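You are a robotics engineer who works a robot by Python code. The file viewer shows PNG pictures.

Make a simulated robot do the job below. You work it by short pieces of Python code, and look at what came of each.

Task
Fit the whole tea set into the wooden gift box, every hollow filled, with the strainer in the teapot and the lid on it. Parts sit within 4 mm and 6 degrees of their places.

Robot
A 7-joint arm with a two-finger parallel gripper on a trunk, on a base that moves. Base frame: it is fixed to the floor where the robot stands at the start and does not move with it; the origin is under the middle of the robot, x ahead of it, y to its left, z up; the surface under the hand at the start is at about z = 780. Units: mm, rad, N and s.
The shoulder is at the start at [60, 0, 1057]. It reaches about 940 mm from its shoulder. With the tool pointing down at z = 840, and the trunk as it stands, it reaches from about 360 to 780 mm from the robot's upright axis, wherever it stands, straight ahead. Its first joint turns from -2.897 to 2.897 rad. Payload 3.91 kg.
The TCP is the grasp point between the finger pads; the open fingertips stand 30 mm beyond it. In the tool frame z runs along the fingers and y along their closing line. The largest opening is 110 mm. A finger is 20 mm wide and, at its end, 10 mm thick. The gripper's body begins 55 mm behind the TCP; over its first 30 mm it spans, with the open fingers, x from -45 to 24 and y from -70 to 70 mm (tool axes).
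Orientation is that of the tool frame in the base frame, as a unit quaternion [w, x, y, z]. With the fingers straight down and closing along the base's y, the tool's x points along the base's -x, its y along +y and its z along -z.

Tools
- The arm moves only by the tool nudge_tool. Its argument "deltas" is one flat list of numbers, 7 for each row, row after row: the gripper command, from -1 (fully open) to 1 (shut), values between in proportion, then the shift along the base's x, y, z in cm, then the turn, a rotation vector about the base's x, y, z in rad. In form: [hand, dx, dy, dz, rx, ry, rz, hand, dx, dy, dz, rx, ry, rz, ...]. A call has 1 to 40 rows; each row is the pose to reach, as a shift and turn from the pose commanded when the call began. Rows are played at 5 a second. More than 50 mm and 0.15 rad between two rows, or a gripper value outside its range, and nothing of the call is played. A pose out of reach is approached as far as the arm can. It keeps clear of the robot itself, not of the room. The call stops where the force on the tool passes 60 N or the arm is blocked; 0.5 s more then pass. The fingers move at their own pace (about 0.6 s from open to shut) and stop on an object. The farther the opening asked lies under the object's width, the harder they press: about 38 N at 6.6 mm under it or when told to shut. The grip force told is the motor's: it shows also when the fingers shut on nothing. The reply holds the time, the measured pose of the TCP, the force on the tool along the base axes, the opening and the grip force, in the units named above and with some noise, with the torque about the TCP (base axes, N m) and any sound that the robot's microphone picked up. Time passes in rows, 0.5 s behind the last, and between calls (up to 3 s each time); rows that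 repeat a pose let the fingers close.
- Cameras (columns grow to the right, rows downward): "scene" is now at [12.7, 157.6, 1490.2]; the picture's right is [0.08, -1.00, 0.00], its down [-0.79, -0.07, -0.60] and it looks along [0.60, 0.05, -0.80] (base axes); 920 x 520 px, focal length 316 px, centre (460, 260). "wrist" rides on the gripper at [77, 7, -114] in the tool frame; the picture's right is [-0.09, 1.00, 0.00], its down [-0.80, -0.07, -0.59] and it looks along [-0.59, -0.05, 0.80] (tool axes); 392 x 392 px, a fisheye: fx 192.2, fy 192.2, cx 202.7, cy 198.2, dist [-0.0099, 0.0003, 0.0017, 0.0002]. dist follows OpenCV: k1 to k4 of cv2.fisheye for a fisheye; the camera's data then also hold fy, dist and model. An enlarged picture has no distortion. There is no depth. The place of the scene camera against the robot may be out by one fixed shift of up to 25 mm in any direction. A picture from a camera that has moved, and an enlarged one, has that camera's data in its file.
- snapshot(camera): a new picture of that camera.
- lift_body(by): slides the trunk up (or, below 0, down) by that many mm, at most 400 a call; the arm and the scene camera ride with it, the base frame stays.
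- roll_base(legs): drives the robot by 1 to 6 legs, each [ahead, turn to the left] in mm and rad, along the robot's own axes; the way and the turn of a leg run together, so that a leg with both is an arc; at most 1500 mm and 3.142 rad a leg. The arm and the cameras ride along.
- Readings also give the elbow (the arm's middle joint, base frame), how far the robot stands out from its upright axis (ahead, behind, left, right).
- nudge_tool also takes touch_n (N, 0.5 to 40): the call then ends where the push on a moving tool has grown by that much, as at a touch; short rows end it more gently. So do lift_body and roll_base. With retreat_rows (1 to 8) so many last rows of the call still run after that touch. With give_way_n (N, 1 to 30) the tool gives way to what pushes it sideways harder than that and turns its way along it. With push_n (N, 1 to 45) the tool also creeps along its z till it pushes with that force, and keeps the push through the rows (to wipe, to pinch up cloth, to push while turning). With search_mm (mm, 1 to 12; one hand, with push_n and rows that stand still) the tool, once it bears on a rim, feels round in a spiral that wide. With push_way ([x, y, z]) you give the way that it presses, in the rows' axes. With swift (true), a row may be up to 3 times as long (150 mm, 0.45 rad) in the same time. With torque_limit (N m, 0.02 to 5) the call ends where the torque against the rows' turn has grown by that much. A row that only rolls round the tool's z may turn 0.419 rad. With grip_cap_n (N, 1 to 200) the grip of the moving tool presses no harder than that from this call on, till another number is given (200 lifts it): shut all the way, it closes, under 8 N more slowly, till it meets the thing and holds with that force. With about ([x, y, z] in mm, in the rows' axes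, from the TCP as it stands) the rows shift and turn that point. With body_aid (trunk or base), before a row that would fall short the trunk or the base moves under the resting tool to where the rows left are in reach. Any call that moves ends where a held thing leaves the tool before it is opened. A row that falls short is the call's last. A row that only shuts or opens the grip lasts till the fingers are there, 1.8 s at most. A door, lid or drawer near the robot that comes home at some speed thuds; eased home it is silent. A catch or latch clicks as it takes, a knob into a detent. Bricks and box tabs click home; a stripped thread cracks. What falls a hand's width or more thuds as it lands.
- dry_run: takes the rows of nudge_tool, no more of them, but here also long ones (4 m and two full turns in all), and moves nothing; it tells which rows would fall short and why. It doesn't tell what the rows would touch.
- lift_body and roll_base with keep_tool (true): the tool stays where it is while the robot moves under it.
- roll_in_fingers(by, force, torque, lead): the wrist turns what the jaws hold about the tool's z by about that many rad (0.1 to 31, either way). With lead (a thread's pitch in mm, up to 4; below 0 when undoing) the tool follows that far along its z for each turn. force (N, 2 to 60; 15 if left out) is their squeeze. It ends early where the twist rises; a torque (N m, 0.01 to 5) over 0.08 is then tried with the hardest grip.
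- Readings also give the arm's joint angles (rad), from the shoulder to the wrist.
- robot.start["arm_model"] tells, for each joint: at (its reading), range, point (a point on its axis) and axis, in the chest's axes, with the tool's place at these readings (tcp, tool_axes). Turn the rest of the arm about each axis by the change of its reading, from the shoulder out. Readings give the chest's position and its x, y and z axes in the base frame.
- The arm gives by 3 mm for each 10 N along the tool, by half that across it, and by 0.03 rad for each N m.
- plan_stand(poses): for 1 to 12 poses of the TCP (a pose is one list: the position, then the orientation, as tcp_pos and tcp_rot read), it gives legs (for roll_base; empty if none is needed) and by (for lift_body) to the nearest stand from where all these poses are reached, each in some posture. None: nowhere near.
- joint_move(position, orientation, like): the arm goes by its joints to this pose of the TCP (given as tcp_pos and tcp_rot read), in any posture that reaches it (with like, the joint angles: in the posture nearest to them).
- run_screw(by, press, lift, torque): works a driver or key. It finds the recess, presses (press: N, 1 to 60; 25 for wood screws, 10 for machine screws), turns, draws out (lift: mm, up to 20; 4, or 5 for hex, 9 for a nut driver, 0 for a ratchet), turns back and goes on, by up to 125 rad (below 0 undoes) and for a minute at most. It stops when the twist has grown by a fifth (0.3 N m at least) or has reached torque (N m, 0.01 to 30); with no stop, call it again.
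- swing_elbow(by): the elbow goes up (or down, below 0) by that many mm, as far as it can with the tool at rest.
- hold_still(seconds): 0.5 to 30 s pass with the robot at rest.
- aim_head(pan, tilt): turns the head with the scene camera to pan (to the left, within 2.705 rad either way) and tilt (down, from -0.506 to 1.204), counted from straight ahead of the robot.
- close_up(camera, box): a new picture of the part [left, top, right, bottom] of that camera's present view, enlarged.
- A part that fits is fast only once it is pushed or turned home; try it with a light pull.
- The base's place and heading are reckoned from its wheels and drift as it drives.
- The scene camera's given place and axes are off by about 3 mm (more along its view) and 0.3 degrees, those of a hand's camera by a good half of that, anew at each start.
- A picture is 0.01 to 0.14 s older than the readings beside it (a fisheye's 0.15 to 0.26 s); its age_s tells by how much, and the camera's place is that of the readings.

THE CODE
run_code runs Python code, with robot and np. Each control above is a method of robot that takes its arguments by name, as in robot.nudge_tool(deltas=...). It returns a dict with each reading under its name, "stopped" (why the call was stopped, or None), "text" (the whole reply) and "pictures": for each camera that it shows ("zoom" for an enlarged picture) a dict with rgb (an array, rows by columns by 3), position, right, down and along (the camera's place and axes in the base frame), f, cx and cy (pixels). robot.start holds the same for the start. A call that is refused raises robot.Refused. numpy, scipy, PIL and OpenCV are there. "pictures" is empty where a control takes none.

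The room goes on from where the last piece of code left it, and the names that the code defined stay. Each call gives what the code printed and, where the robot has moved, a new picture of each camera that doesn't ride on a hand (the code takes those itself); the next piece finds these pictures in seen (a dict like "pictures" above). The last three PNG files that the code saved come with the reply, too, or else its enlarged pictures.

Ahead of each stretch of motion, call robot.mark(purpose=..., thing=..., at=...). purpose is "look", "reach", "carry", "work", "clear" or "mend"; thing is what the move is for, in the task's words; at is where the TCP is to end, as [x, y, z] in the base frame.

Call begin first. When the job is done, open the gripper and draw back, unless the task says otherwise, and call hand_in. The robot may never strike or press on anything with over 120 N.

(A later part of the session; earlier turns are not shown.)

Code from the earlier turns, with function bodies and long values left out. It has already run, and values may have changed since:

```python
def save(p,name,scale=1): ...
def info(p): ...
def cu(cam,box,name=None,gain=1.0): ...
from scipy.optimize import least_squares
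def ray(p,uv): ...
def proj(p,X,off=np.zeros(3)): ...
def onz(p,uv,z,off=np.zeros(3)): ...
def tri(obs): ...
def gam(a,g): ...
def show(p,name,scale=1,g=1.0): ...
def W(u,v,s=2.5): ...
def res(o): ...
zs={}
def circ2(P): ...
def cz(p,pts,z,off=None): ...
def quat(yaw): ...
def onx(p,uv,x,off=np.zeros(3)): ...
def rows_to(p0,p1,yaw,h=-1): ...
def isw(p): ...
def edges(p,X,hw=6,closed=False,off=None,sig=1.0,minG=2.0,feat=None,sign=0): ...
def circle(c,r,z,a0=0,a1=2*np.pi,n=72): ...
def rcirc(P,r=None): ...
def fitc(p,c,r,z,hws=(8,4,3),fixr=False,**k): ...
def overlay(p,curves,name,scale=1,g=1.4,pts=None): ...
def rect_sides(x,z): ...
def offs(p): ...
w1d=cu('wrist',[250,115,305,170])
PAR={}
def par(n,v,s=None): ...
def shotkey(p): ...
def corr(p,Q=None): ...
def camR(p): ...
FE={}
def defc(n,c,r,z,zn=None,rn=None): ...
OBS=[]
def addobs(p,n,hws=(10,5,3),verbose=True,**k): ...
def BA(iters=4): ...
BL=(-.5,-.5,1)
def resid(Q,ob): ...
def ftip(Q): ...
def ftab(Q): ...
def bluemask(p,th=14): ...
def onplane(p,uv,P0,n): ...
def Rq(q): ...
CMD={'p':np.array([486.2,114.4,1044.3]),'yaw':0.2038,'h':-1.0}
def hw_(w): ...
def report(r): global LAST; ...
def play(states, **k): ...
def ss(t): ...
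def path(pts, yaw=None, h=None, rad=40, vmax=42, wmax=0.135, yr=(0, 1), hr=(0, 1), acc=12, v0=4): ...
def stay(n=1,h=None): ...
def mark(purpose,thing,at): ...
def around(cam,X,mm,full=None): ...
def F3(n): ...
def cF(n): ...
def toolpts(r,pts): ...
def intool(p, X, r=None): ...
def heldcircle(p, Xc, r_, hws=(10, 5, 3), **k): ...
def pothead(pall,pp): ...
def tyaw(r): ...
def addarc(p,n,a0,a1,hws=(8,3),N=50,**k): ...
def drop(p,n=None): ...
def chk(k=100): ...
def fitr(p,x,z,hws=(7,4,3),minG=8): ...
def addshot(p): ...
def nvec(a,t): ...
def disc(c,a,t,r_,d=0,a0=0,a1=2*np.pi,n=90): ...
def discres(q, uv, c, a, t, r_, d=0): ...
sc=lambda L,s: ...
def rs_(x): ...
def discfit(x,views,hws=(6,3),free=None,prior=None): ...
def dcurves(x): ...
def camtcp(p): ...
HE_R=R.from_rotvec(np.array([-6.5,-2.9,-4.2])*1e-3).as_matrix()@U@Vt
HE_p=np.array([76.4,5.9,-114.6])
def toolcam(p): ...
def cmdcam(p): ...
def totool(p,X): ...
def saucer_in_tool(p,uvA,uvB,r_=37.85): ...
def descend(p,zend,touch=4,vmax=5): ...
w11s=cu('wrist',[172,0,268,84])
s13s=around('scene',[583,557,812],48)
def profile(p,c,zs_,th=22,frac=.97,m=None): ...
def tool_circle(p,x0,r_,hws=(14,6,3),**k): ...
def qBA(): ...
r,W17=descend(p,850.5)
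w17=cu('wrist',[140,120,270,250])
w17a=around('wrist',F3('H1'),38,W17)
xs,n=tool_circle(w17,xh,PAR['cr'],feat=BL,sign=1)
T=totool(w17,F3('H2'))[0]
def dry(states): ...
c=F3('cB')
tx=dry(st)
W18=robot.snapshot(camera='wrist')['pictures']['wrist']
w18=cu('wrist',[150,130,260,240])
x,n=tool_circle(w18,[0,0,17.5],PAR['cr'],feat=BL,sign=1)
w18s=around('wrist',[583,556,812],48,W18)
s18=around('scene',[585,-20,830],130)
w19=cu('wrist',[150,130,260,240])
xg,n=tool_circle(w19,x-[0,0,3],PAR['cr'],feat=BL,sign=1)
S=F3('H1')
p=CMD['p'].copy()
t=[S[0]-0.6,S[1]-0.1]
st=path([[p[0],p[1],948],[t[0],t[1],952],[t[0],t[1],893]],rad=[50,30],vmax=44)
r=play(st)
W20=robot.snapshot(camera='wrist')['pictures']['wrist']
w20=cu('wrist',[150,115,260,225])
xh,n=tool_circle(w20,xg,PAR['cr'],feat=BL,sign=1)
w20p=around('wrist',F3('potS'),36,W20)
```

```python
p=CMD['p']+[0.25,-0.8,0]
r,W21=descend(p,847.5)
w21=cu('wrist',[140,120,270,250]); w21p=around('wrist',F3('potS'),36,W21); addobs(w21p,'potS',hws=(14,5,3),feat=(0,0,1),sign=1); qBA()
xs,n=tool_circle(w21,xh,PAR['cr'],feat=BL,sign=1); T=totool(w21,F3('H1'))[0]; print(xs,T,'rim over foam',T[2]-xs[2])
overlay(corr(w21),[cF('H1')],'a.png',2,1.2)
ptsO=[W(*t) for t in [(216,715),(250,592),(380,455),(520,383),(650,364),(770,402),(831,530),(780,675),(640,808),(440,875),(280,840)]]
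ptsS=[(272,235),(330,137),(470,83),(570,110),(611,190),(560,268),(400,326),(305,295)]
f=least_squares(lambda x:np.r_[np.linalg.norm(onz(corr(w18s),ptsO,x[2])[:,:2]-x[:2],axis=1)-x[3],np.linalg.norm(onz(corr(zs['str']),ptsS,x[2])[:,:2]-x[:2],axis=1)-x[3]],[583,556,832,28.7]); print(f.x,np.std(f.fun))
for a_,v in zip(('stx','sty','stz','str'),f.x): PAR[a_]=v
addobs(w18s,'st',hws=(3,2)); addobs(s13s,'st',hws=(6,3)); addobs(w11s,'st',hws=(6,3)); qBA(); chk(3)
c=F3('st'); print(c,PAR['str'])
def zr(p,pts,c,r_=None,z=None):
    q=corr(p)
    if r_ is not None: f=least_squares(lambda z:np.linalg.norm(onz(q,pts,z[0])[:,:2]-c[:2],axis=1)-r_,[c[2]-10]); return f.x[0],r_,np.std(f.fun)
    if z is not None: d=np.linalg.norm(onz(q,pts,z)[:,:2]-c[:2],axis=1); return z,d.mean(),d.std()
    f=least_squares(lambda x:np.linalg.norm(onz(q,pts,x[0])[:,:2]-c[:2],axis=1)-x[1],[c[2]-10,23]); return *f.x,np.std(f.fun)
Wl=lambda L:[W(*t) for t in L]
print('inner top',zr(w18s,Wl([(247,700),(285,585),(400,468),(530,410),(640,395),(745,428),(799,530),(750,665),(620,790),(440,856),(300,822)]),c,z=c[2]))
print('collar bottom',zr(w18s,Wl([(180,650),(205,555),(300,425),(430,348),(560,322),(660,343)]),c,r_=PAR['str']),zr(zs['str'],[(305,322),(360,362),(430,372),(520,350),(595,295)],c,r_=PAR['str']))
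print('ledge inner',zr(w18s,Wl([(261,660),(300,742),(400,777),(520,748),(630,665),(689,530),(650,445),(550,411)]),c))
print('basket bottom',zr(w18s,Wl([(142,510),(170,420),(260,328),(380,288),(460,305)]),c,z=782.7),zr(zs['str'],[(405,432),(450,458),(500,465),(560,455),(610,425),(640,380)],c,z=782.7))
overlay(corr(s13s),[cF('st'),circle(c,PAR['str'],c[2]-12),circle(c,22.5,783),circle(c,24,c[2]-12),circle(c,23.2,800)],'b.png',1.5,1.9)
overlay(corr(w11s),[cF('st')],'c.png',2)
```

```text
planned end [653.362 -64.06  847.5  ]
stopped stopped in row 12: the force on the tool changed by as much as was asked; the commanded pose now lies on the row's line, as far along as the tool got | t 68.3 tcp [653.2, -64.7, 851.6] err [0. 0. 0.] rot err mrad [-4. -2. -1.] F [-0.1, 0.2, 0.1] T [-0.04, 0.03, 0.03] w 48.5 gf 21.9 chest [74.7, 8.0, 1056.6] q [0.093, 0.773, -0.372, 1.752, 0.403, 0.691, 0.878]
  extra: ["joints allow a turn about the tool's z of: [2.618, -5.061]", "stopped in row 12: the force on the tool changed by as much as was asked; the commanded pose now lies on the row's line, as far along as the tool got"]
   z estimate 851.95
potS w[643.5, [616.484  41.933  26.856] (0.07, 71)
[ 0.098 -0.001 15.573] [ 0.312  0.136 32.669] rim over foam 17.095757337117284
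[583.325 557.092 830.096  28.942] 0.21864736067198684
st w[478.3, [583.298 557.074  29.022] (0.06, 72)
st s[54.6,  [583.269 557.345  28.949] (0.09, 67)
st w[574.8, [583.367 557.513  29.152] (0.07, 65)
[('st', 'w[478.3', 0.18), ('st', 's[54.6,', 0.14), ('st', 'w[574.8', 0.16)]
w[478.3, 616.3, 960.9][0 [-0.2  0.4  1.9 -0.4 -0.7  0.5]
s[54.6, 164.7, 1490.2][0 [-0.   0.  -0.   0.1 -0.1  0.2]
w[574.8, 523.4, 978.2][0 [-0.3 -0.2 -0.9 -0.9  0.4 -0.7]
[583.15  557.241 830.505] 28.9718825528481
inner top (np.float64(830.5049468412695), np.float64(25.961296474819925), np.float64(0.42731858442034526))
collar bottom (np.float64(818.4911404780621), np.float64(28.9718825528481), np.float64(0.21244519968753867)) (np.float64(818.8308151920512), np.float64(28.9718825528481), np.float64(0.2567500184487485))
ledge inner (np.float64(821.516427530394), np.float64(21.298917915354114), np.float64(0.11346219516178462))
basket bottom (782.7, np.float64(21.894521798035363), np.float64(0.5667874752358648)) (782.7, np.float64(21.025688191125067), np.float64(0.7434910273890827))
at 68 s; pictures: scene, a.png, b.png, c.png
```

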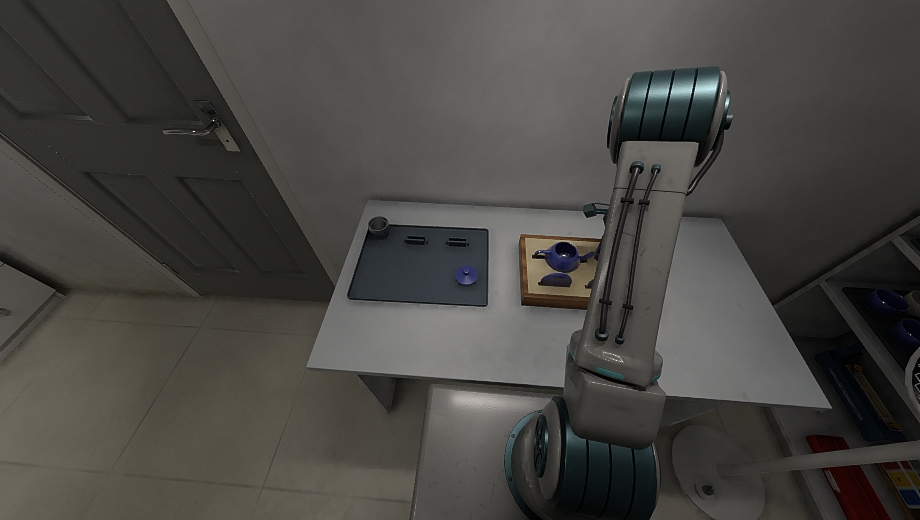

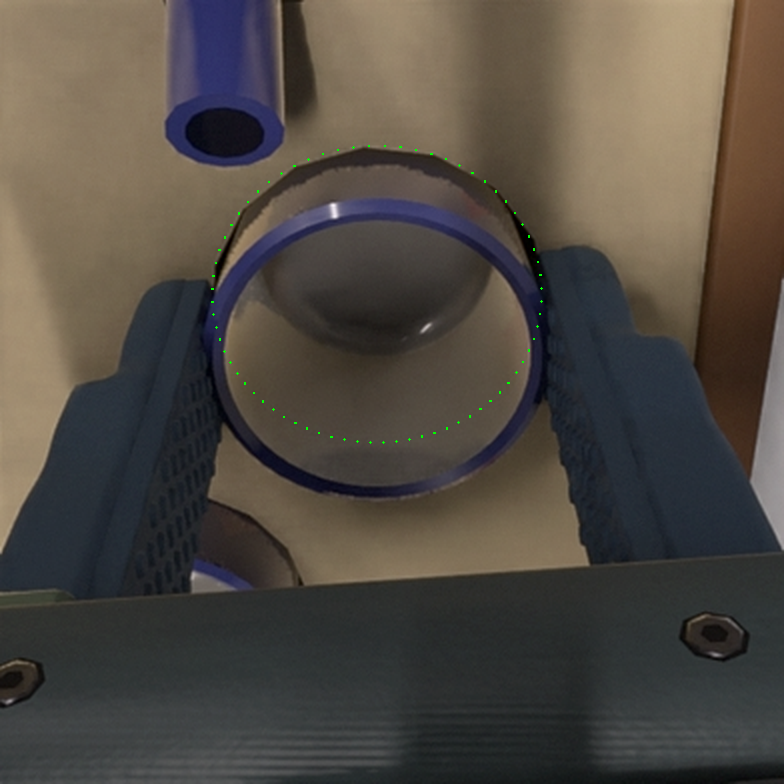

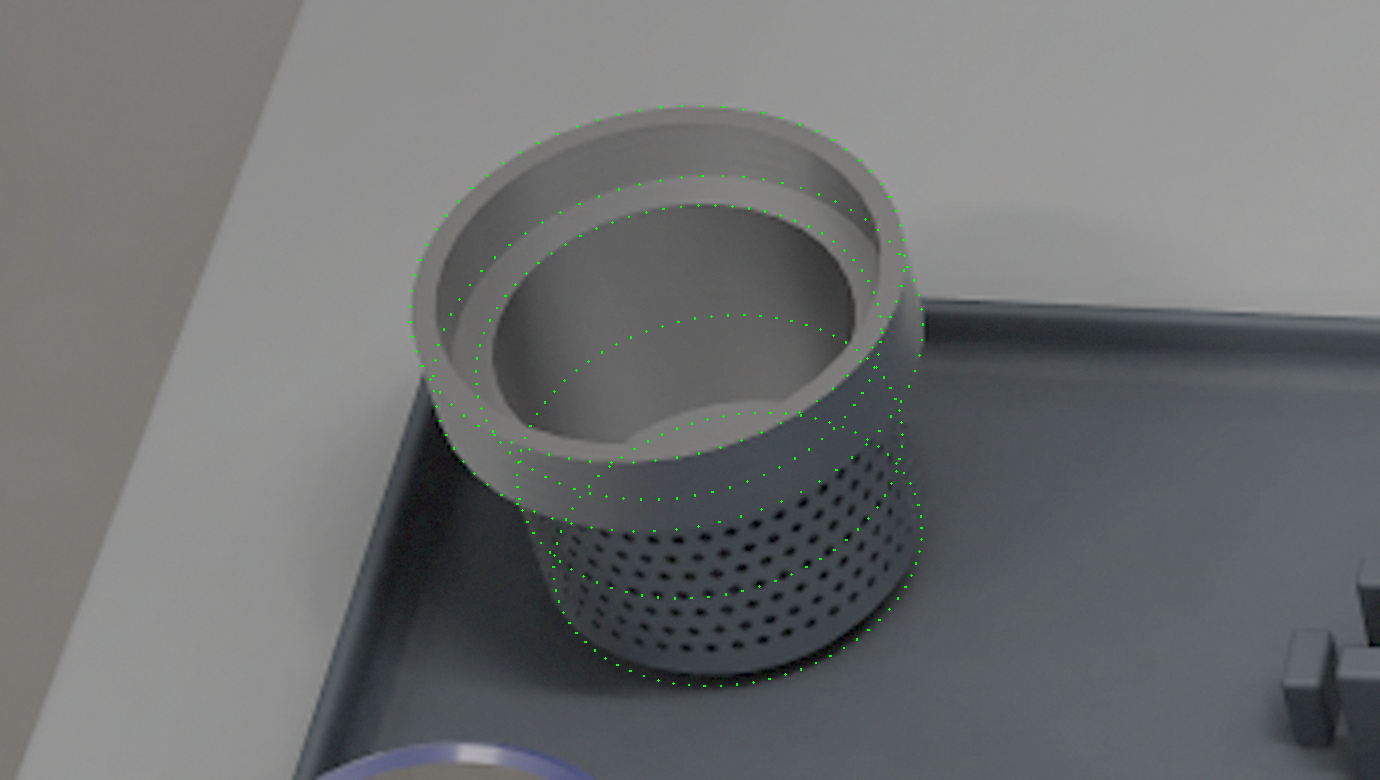

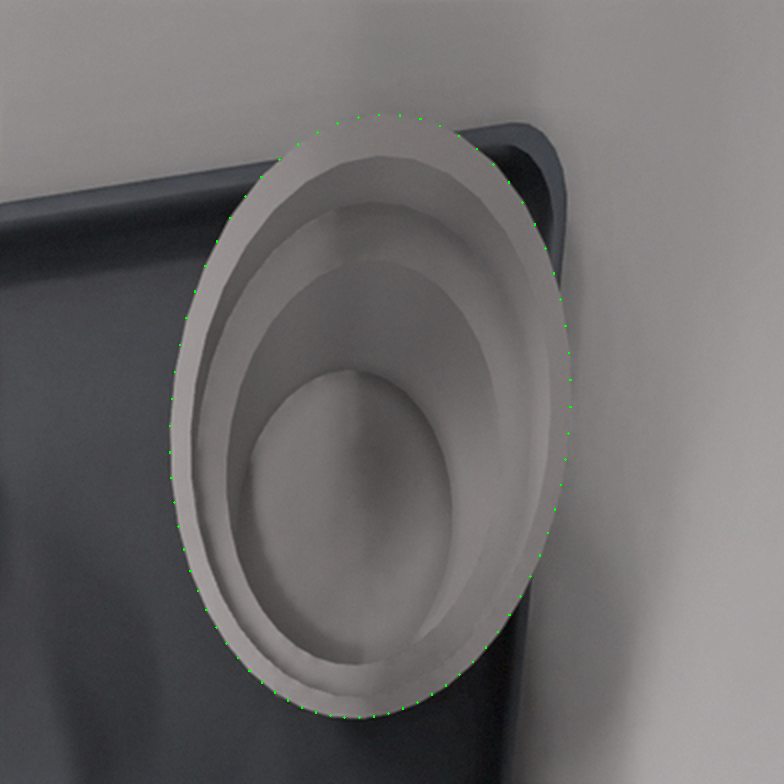

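```python
CMD['p'][2]=851.4
mark('clear','cup',CMD['p']+[0,0,45])
r=play(stay(1,hw_(66)))
c=F3('st'); t=c[:2]+[0.0,-1.3]; p=CMD['p'].copy()
st=path([[p[0],p[1],935],[t[0],t[1],915],[t[0],t[1],850.5]],h=hw_(80),hr=(.2,.6),rad=[36,40],vmax=47,acc=11,v0=2)
tx=dry(st); print(tx); assert 'every row' in tx
mark('reach','strainer',[t[0],t[1],850.5])
r=play(st)
W22=robot.snapshot(camera='wrist')['pictures']['wrist']
w22=cu('wrist',[150,120,260,230])
x,n=tool_circle(w22,[0,0,21.5],PAR['str'],hws=(9,5,3)); print(x,n,totool(w22,c))
overlay(toolcam(w22),[circle(x,PAR['str'],x[2])],'b.png',2.2)
s22=around('scene',[585,-20,830],130); show(s22,'c.png',1,1.3)
print('cam-implied err',camtcp(W22)-CMD['p'])
```

```text
stopped None | t 68.8 tcp [653.2, -64.7, 851.6] err [-0.2 -0.6  0.2] rot err mrad [-4. -2. -1.] F [0.2, -0.6, 0.6] T [-0.01, 0.01, 0.04] w 65.5 gf 0.1 chest [74.7, 8.0, 1056.6] q [0.093, 0.773, -0.37, 1.752, 0.403, 0.691, 0.876]
  extra: ['mean force: [-0.06, -0.28, 0.62]', "joints allow a turn about the tool's z of: [2.618, -5.061]"]
every row is in reach
stopped None | t 73.5 tcp [582.2, 556.7, 851.1] err [-1.   0.8  0.6] rot err mrad [-2.  1. -1.] F [0.3, 0.1, 0.1] T [0.01, -0.02, 0.0] w 80.6 gf 0.1 chest [74.7, 8.3, 1056.6] q [-0.801, 1.199, -0.351, 0.822, 0.354, 1.168, 2.086]
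  extra: ["joints allow a turn about the tool's z of: [1.047, -5.585]"]
[-0.809  0.367 21.552] 112 [[-0.114  0.342 20.662]]
cam-implied err [ 0.254  0.872 -0.6  ]
at 73 s; pictures: scene, b.png, c.png
```

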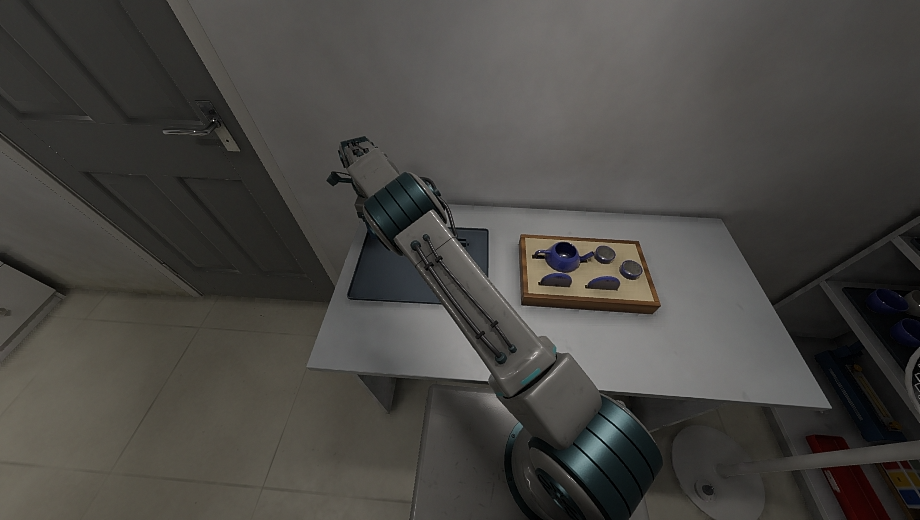

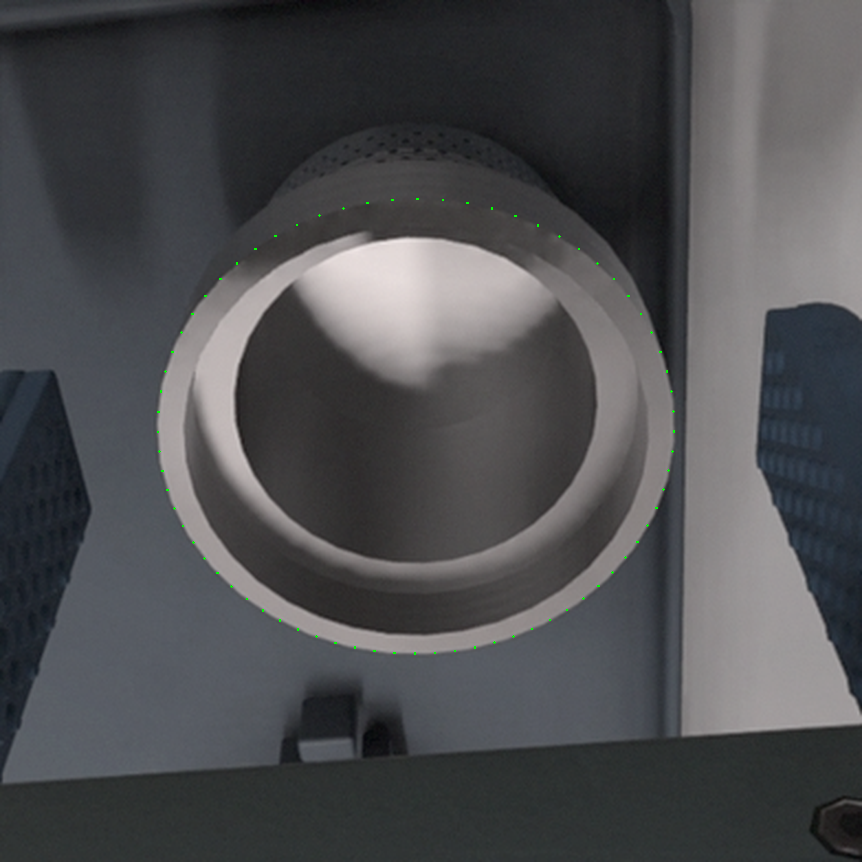

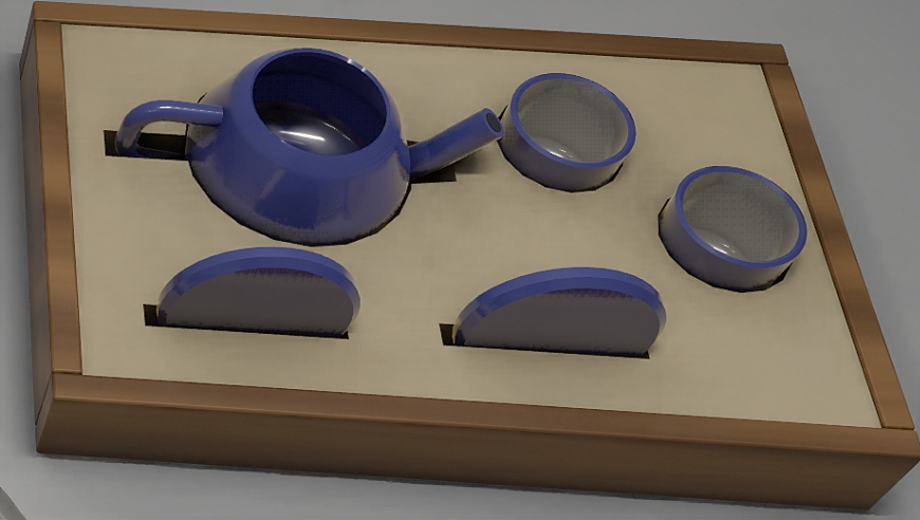

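```python
r=play(stay(2,1.0),grip_cap_n=20)
assert 53<r['gripper_width']<60
w23=cu('wrist',[150,120,260,230]); xg,n=tool_circle(w23,x,PAR['str'],hws=(8,5,3)); print('gripped',xg,n)
S=F3('potS'); p=CMD['p'].copy(); t=[S[0]-0.4,S[1]-0.3]; print(S)
mark('carry','strainer',[t[0],t[1],886])
st=path([[p[0],p[1],925],[t[0],t[1],962],[t[0],t[1],930]],rad=[50,26],vmax=44,v0=2)
r=play(st)
W24=robot.snapshot(camera='wrist')['pictures']['wrist']; show(W24,'a.png',2)
w24=cu('wrist',[145,105,265,225]); xh,n=tool_circle(w24,xg,PAR['str'],hws=(8,5,3)); print('held',xh,n)
overlay(corr(w24),[cF('potS'),cF('Hp')],'b.png',2.5,1.3)
s24=around('scene',[616,41,870],70); overlay(corr(s24),[cF('potS')],'c.png',1.3,1.7)
print('mouth',totool(w24,S),'cam-implied err',camtcp(W24)-CMD['p'])
```

```text
stopped None | t 75.0 tcp [582.5, 556.9, 850.8] err [-0.7  1.   0.3] rot err mrad [-4.  1. -1.] F [-0.2, 0.2, 0.2] T [0.0, -0.02, -0.01] w 57.3 gf 18.1 chest [74.7, 8.2, 1056.6] q [-0.801, 1.203, -0.351, 0.817, 0.354, 1.171, 2.086]
  extra: ['mean force: [-0.07, -0.17, 0.05]', "joints allow a turn about the tool's z of: [1.047, -5.585]"]
gripped [-0.71   0.058 21.17 ] 106
[616.31   41.177 854.019]
stopped None | t 78.9 tcp [615.7, 40.0, 930.7] err [-0.2 -0.9  0.7] rot err mrad [-4.  1. -1.] F [0.2, -0.2, -0.4] T [0.02, 0.02, 0.01] w 57.3 gf 18.4 chest [74.7, 7.9, 1056.6] q [-0.173, 0.552, -0.428, 1.888, 0.314, 0.768, 1.133]
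  extra: ["joints allow a turn about the tool's z of: [2.443, -5.236]"]
held [-0.816  0.023 21.41 ] 109
mouth [[ 0.56  -1.182 78.408]] cam-implied err [ 2.394 -0.163  1.1  ]
at 79 s; pictures: scene, a.png, b.png, c.png
```

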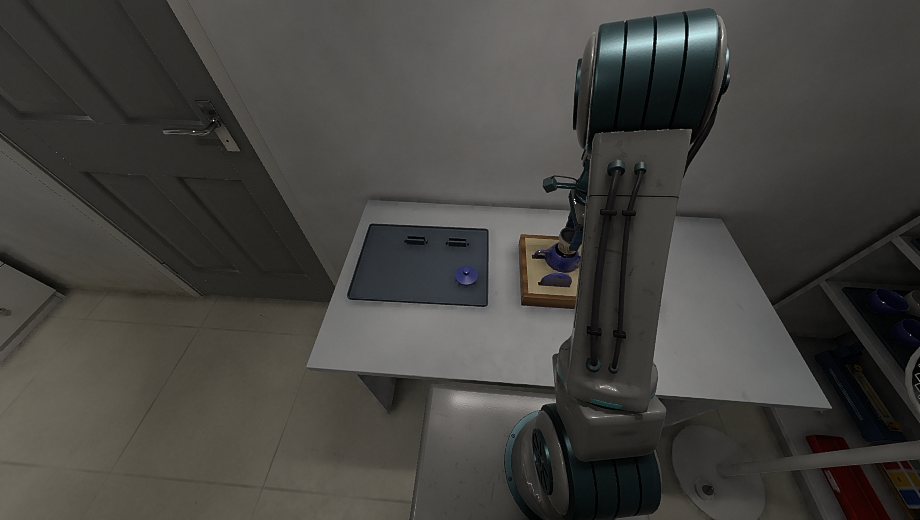

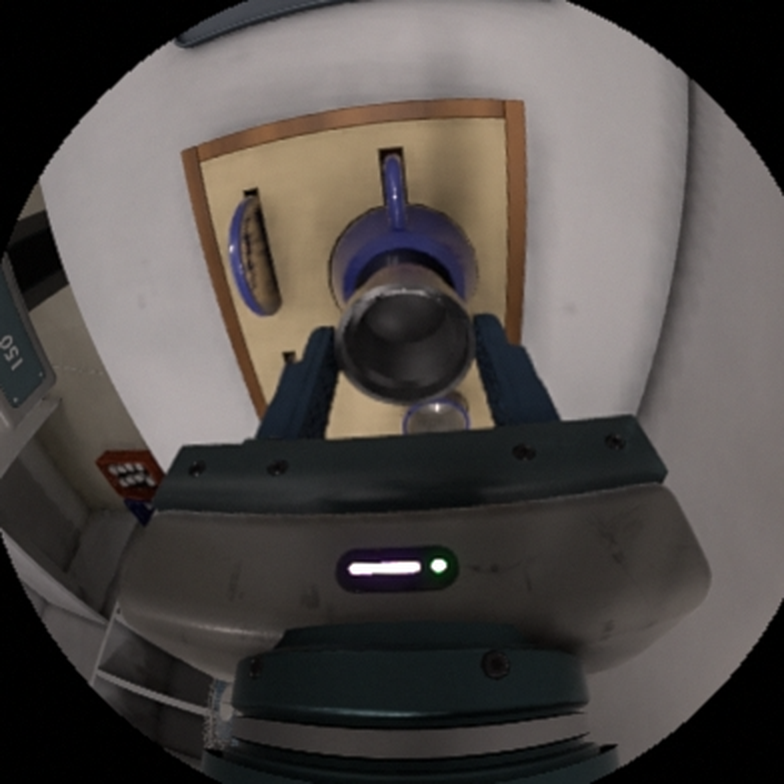

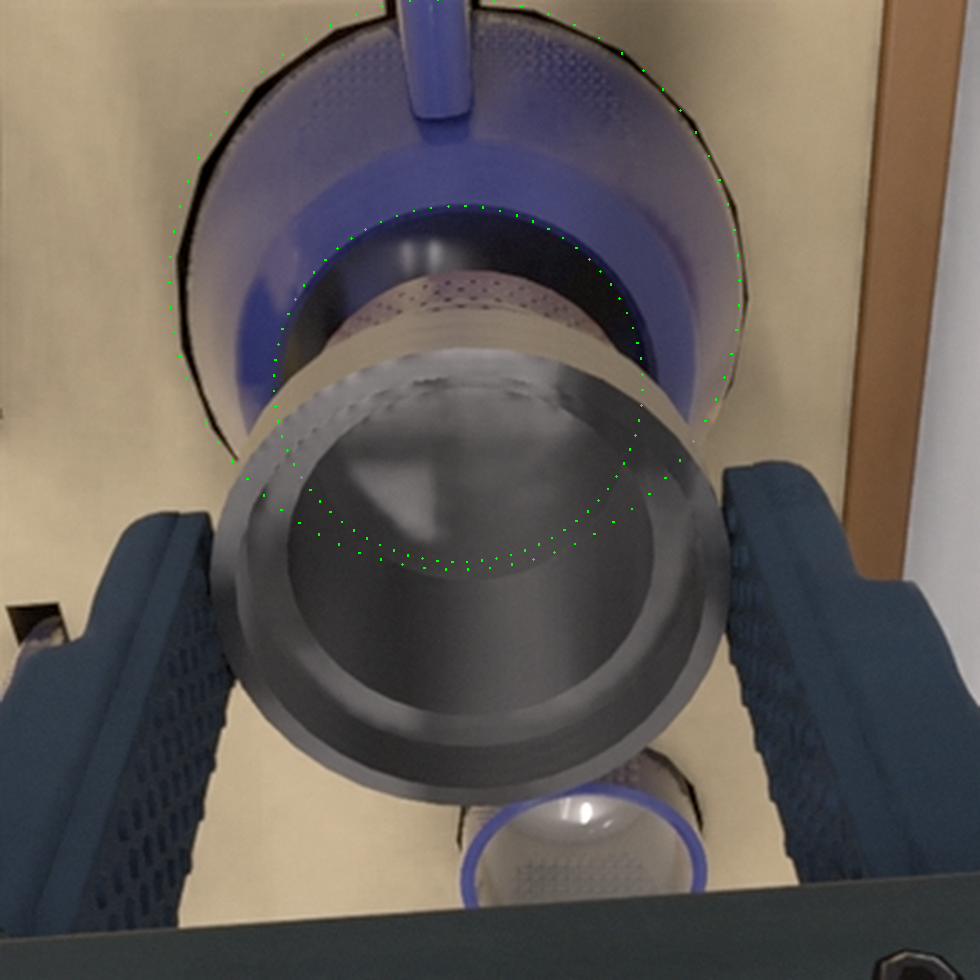

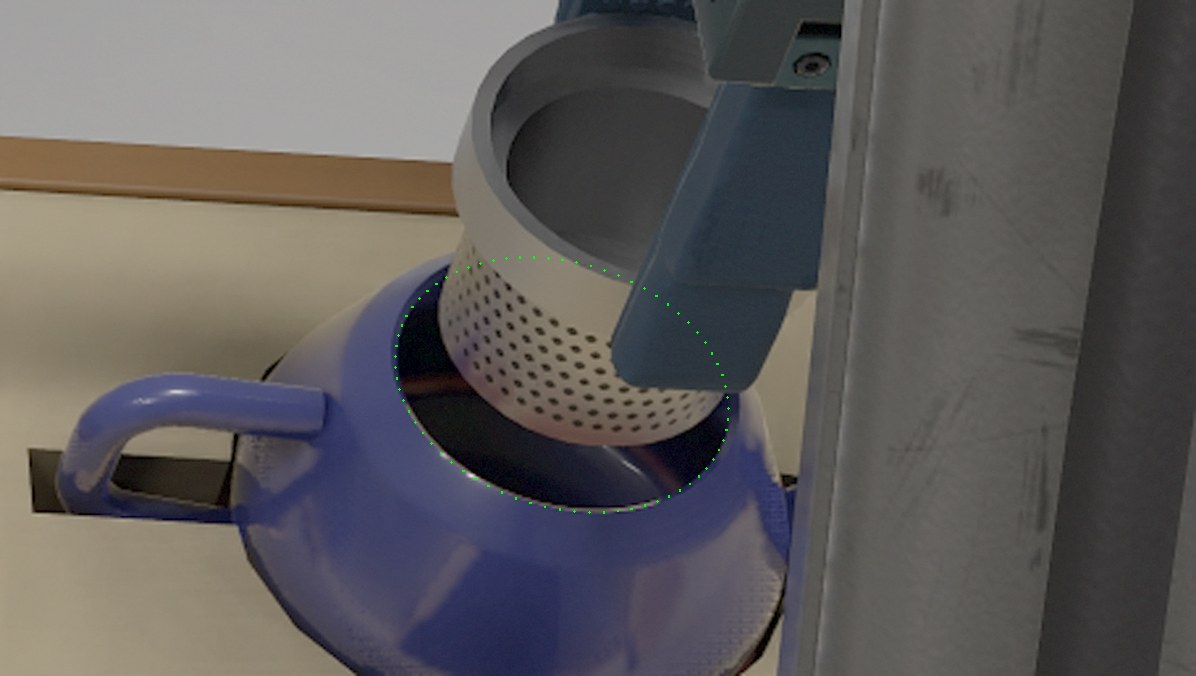

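```python
addarc(w24,'potS',1.79-1.25,1.79+1.25,hws=(7,3),feat=(0,0,1),minG=4)
qBA()
def addarc2(p,n,a0,a1,hws=(6,3),N=50,**k):
    # outward dark -> bright edge only
    q=corr(p); v=[PAR[a] for a in FE[n][1:]]; uv=proj(q,circle(v[:2],v[3],v[2],a0,a1,N)); T=uv[N//2+1]-uv[N//2]
    sg_=1 if np.array([T[1],-T[0]])@(uv[N//2]-proj(q,[v[0],v[1],v[2]])[0])>0 else -1
    addarc(p,n,a0,a1,hws=hws,N=N,sign=sg_,**k)
addarc2(w24,'Hp',1.79-1.9,1.79+1.7,feat=(.5,.5,0),minG=8); qBA(); chk(2)
print('mouth',totool(w24,F3('potS')),'strainer',xh)
q=corr(w24); Xw=q['position']+camR(q)@(HE_R.T@(xh-HE_p)); print('strainer in base',Xw-F3('potS'))
overlay(corr(w24),[cF('potS'),cF('Hp'),circle(Xw,PAR['str'],Xw[2])],'b.png',2.5,1.3)
overlay(corr(s24),[cF('potS'),circle(Xw,PAR['str'],Xw[2]),circle(Xw,21.7,Xw[2]-47.8)],'c.png',1.3,1.7)
```

```text
potS [616.759  41.223] 44
Hp [616.481  40.67 ] 40
[('potS', 'w[608.1', 0.43), ('Hp', 'w[608.1', 0.47)]
w[608.1, 116.8, 1045.4][ [-0.5 -0.1  0.1  2.2  3.8 -0. ]
mouth [[ 0.381 -0.643 78.394]] strainer [-0.816  0.023 21.41 ]
strainer in base [ 1.45  -0.921 56.975]
at 79 s; pictures: b.png, c.png
```

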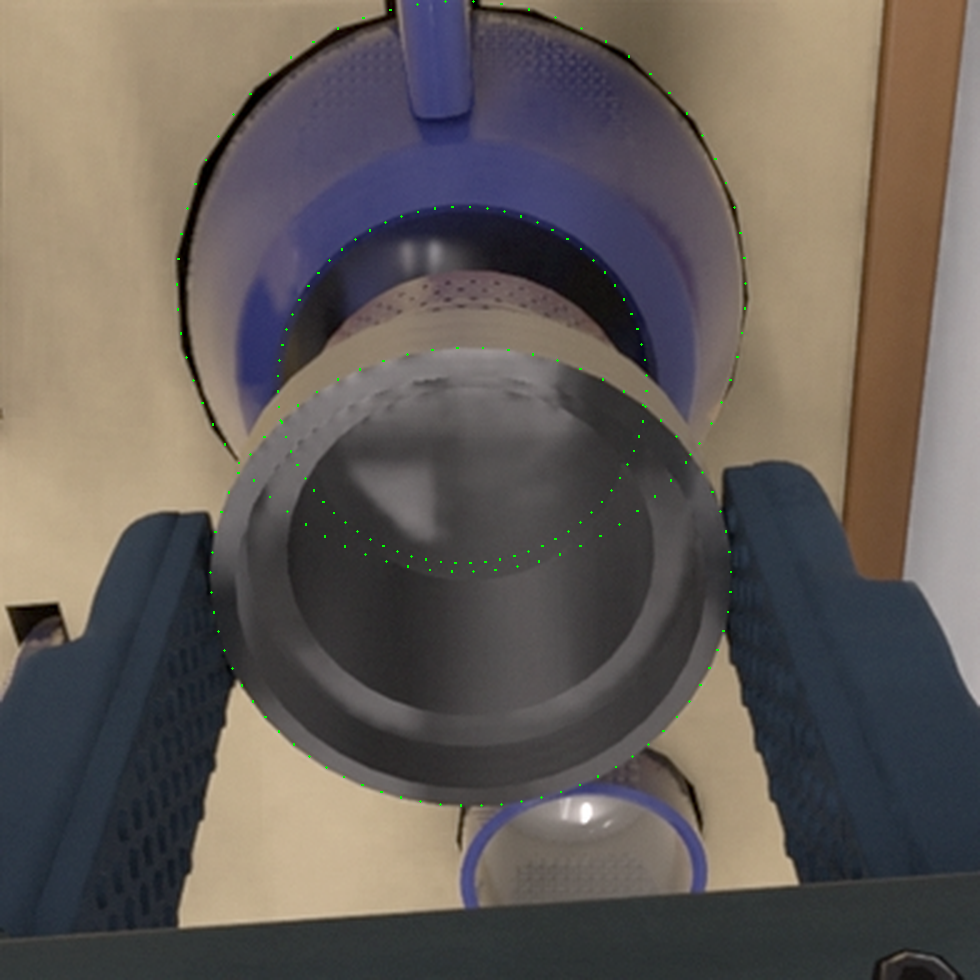

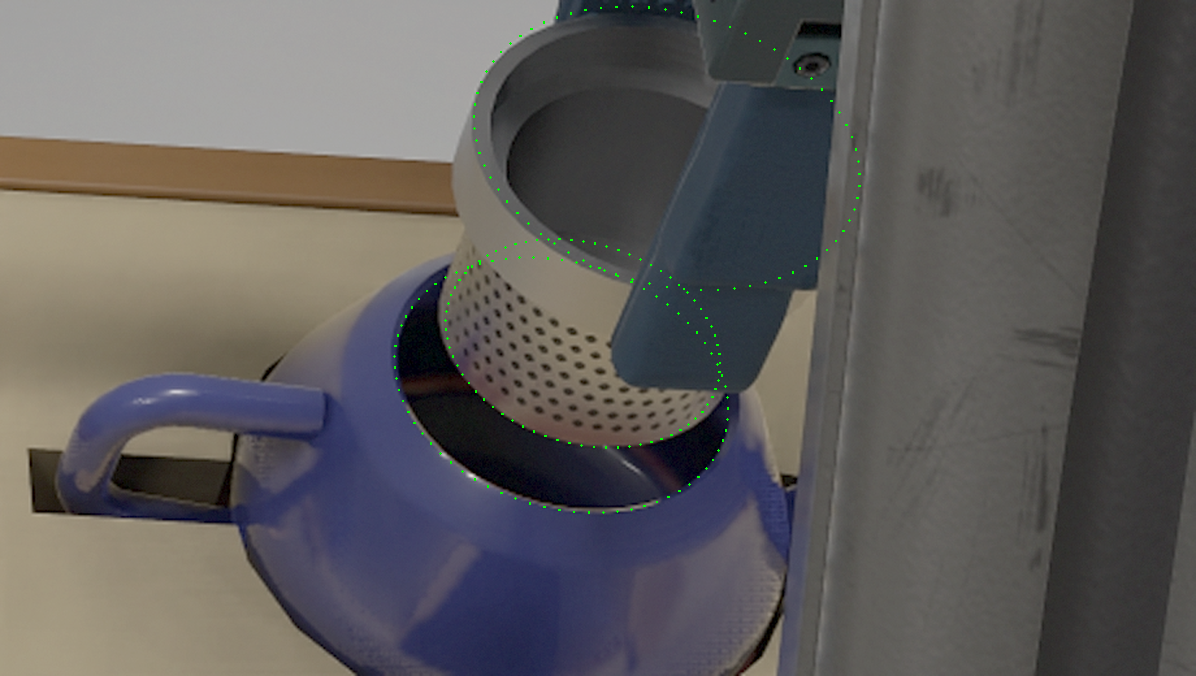

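```python
p=CMD['p']+[-0.7,0.8,0]
r,W25=descend(p,883,touch=3)
w25=cu('wrist',[135,105,275,235]); xs,n=tool_circle(w25,xh,PAR['str'],hws=(6,4,3)); print('held',xs,n)
addarc2(w25,'Hp',1.79-1.5,1.79+1.4,hws=(8,3),feat=(.5,.5,0),minG=8); qBA(); chk(1)
q=corr(w25); Xw=q['position']+camR(q)@(HE_R.T@(xs-HE_p)); print('strainer in base',Xw-F3('potS'))
overlay(corr(w25),[cF('Hp'),circle(Xw,PAR['str'],Xw[2])],'b.png',2.5,1.3)
s25=around('scene',[616,41,860],60); S=F3('potS'); overlay(corr(s25),[circle(S,PAR['str'],S[2]+12),circle(S,PAR['str'],S[2])],'c.png',1.3,1.7)
s25l=around('scene',F3('lid'),42); c=F3('lid'); print(c,PAR['lidr'])
print(tri([(corr(zs['lid']),(449,163)),(corr(w1d),(386/2,437/2))]))
overlay(corr(s25l),[cF('lid'),circle(c,30,c[2]-4),circle(c,9,c[2]+21),circle(c,9,c[2]+11)],'a.png',1.3,1.9)
```

```text
planned end [615.21   41.677 883.   ]
stopped stopped in row 13: the force on the tool changed by as much as was asked; the commanded pose now lies on the row's line, as far along as the tool got | t 82.0 tcp [615.1, 41.0, 887.3] err [0. 0. 0.] rot err mrad [-2.  1. -1.] F [0.2, 0.2, 0.6] T [-0.02, 0.0, -0.02] w 57.3 gf 18.3 chest [74.7, 8.0, 1057.0] q [-0.159, 0.632, -0.408, 1.911, 0.38, 0.677, 1.082]
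  extra: ["joints allow a turn about the tool's z of: [2.443, -5.236]", "stopped in row 13: the force on the tool changed by as much as was asked; the commanded pose now lies on the row's line, as far along as the tool got"]
   z estimate 887.15
held [-0.879  0.01  21.449] 107
Hp [615.835  40.288] 43
[('Hp', 'w[606.0', 0.3)]
w[606.0, 117.6, 1001.3][ [-0.1  0.7 -0.9  0.2  0.  -0. ]
strainer in base [-0.048  0.48  11.78 ]
[509.704 274.628 793.654] 30.021459419624115
(array([509.264, 274.062, 817.058]), [0.015193063395548177, 0.01519306339549481])
at 82 s; pictures: scene, b.png, c.png, a.png
```

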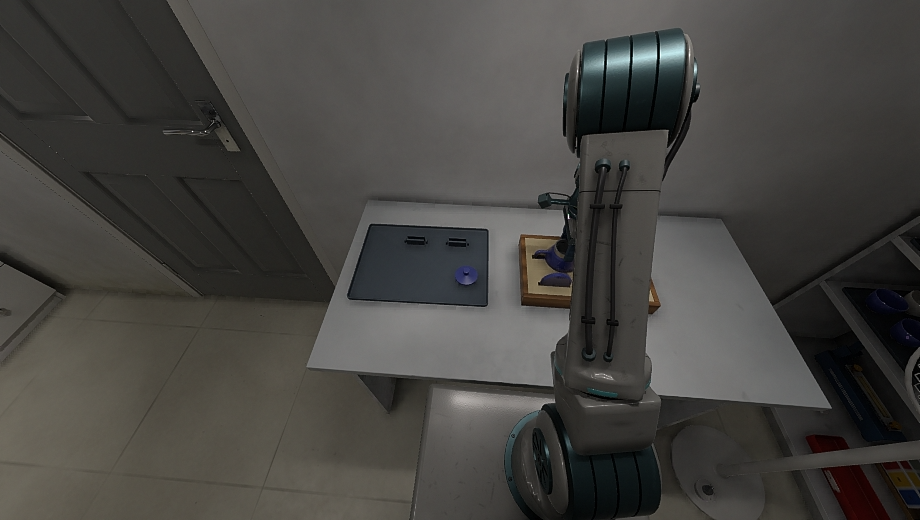

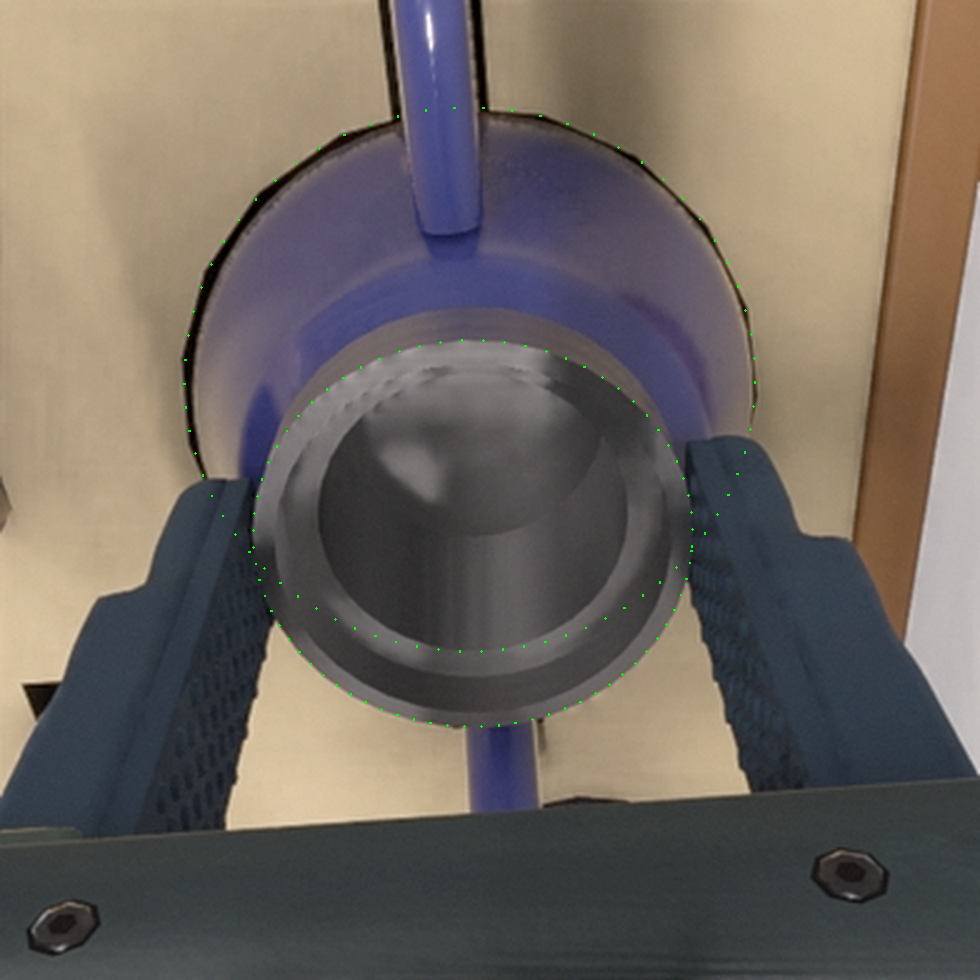

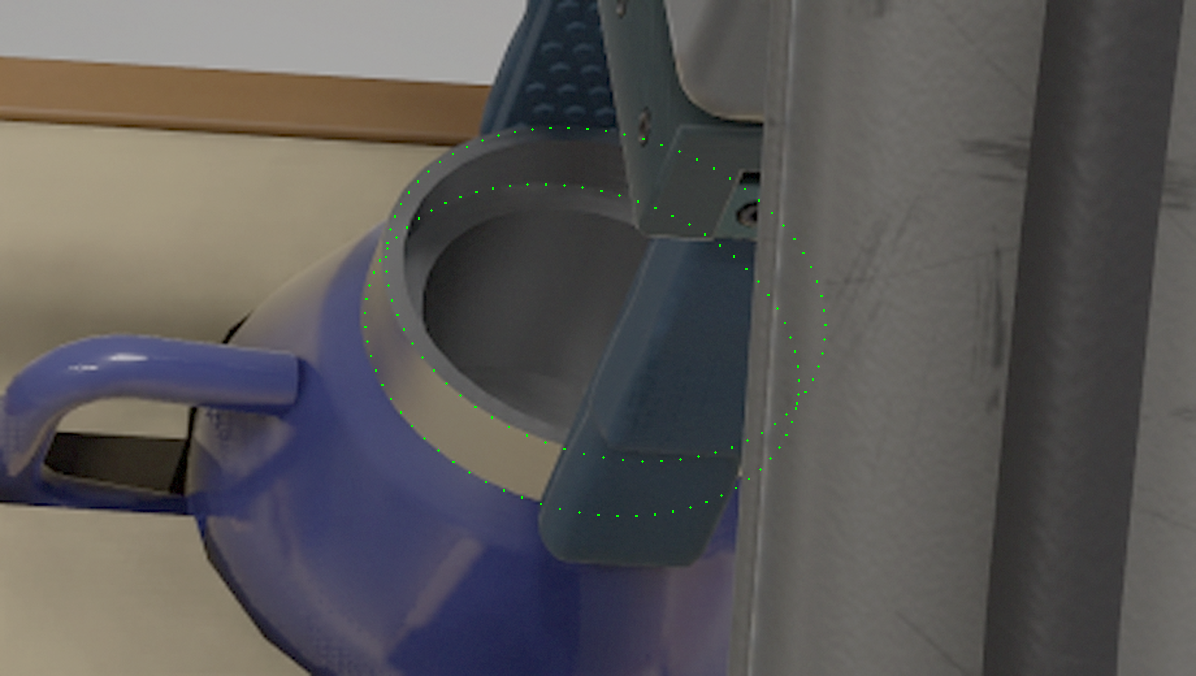

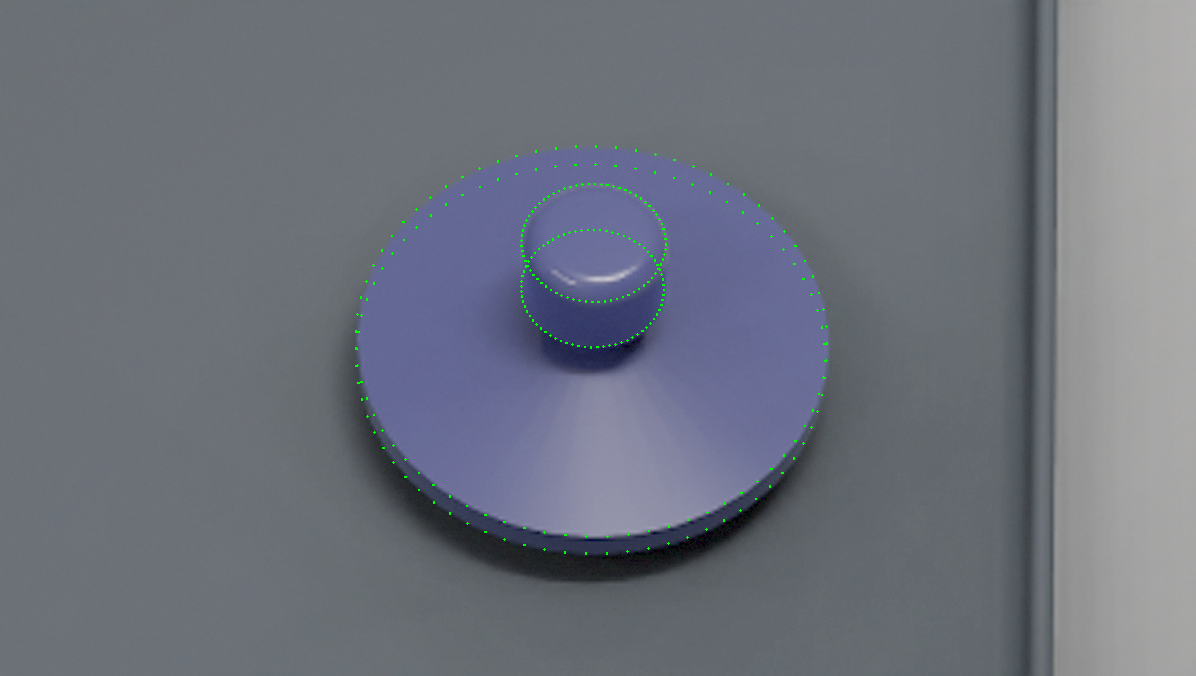

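```python
CMD['p'][2]=886.9
mark('clear','strainer',CMD['p']+[0,0,35])
r=play(stay(1,hw_(76)))
c=F3('lid'); t=c[:2]+[-0.4,-1.5]; p=CMD['p'].copy()
st=path([[p[0],p[1],940],[t[0],t[1],895],[t[0],t[1],832.5]],h=hw_(40),hr=(.25,.65),rad=[32,38],vmax=45,acc=11,v0=2)
mark('reach','lid',[t[0],t[1],832.5])
r=play(st)
W26=robot.snapshot(camera='wrist')['pictures']['wrist']
w26=cu('wrist',[150,110,260,220])
x,n=tool_circle(w26,[0,0,40],PAR['lidr'],hws=(9,5,3),feat=(0,0,1),sign=-1); print(x,n,totool(w26,c))
overlay(toolcam(w26),[circle(x,PAR['lidr'],x[2])],'b.png',2.2)
s26=around('scene',[616,41,850],70); overlay(corr(s26),[circle(S,PAR['str'],S[2]+12)],'c.png',1,1.6)
print('cam-implied err',camtcp(W26)-CMD['p'])
```

```text
stopped None | t 82.3 tcp [615.1, 41.1, 887.2] err [-0.1 -0.6  0.3] rot err mrad [-4.  1. -1.] F [-0.1, -0.9, -0.5] T [0.02, 0.0, 0.0] w 76.4 gf 0.1 chest [74.7, 8.0, 1057.0] q [-0.161, 0.632, -0.408, 1.911, 0.38, 0.677, 1.082]
  extra: ['mean force: [-0.25, 0.34, -0.15]', "joints allow a turn about the tool's z of: [2.443, -5.236]"]
stopped None | t 85.3 tcp [507.8, 272.9, 831.9] err [-1.5 -0.2 -0.6] rot err mrad [3. 0. 1.] F [0.3, 0.2, 0.3] T [0.01, 0.03, 0.0] w 41.1 gf 0.1 chest [74.7, 8.2, 1057.0] q [-0.644, 0.688, -0.318, 2.019, 0.431, 0.497, 1.571]
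  extra: ["joints allow a turn about the tool's z of: [2.094, -5.934]"]
[ 0.267  0.081 40.147] 82 [[ 0.265  0.431 39.758]]
cam-implied err [-0.1   -0.014 -0.2  ]
at 85 s; pictures: scene, b.png, c.png
```

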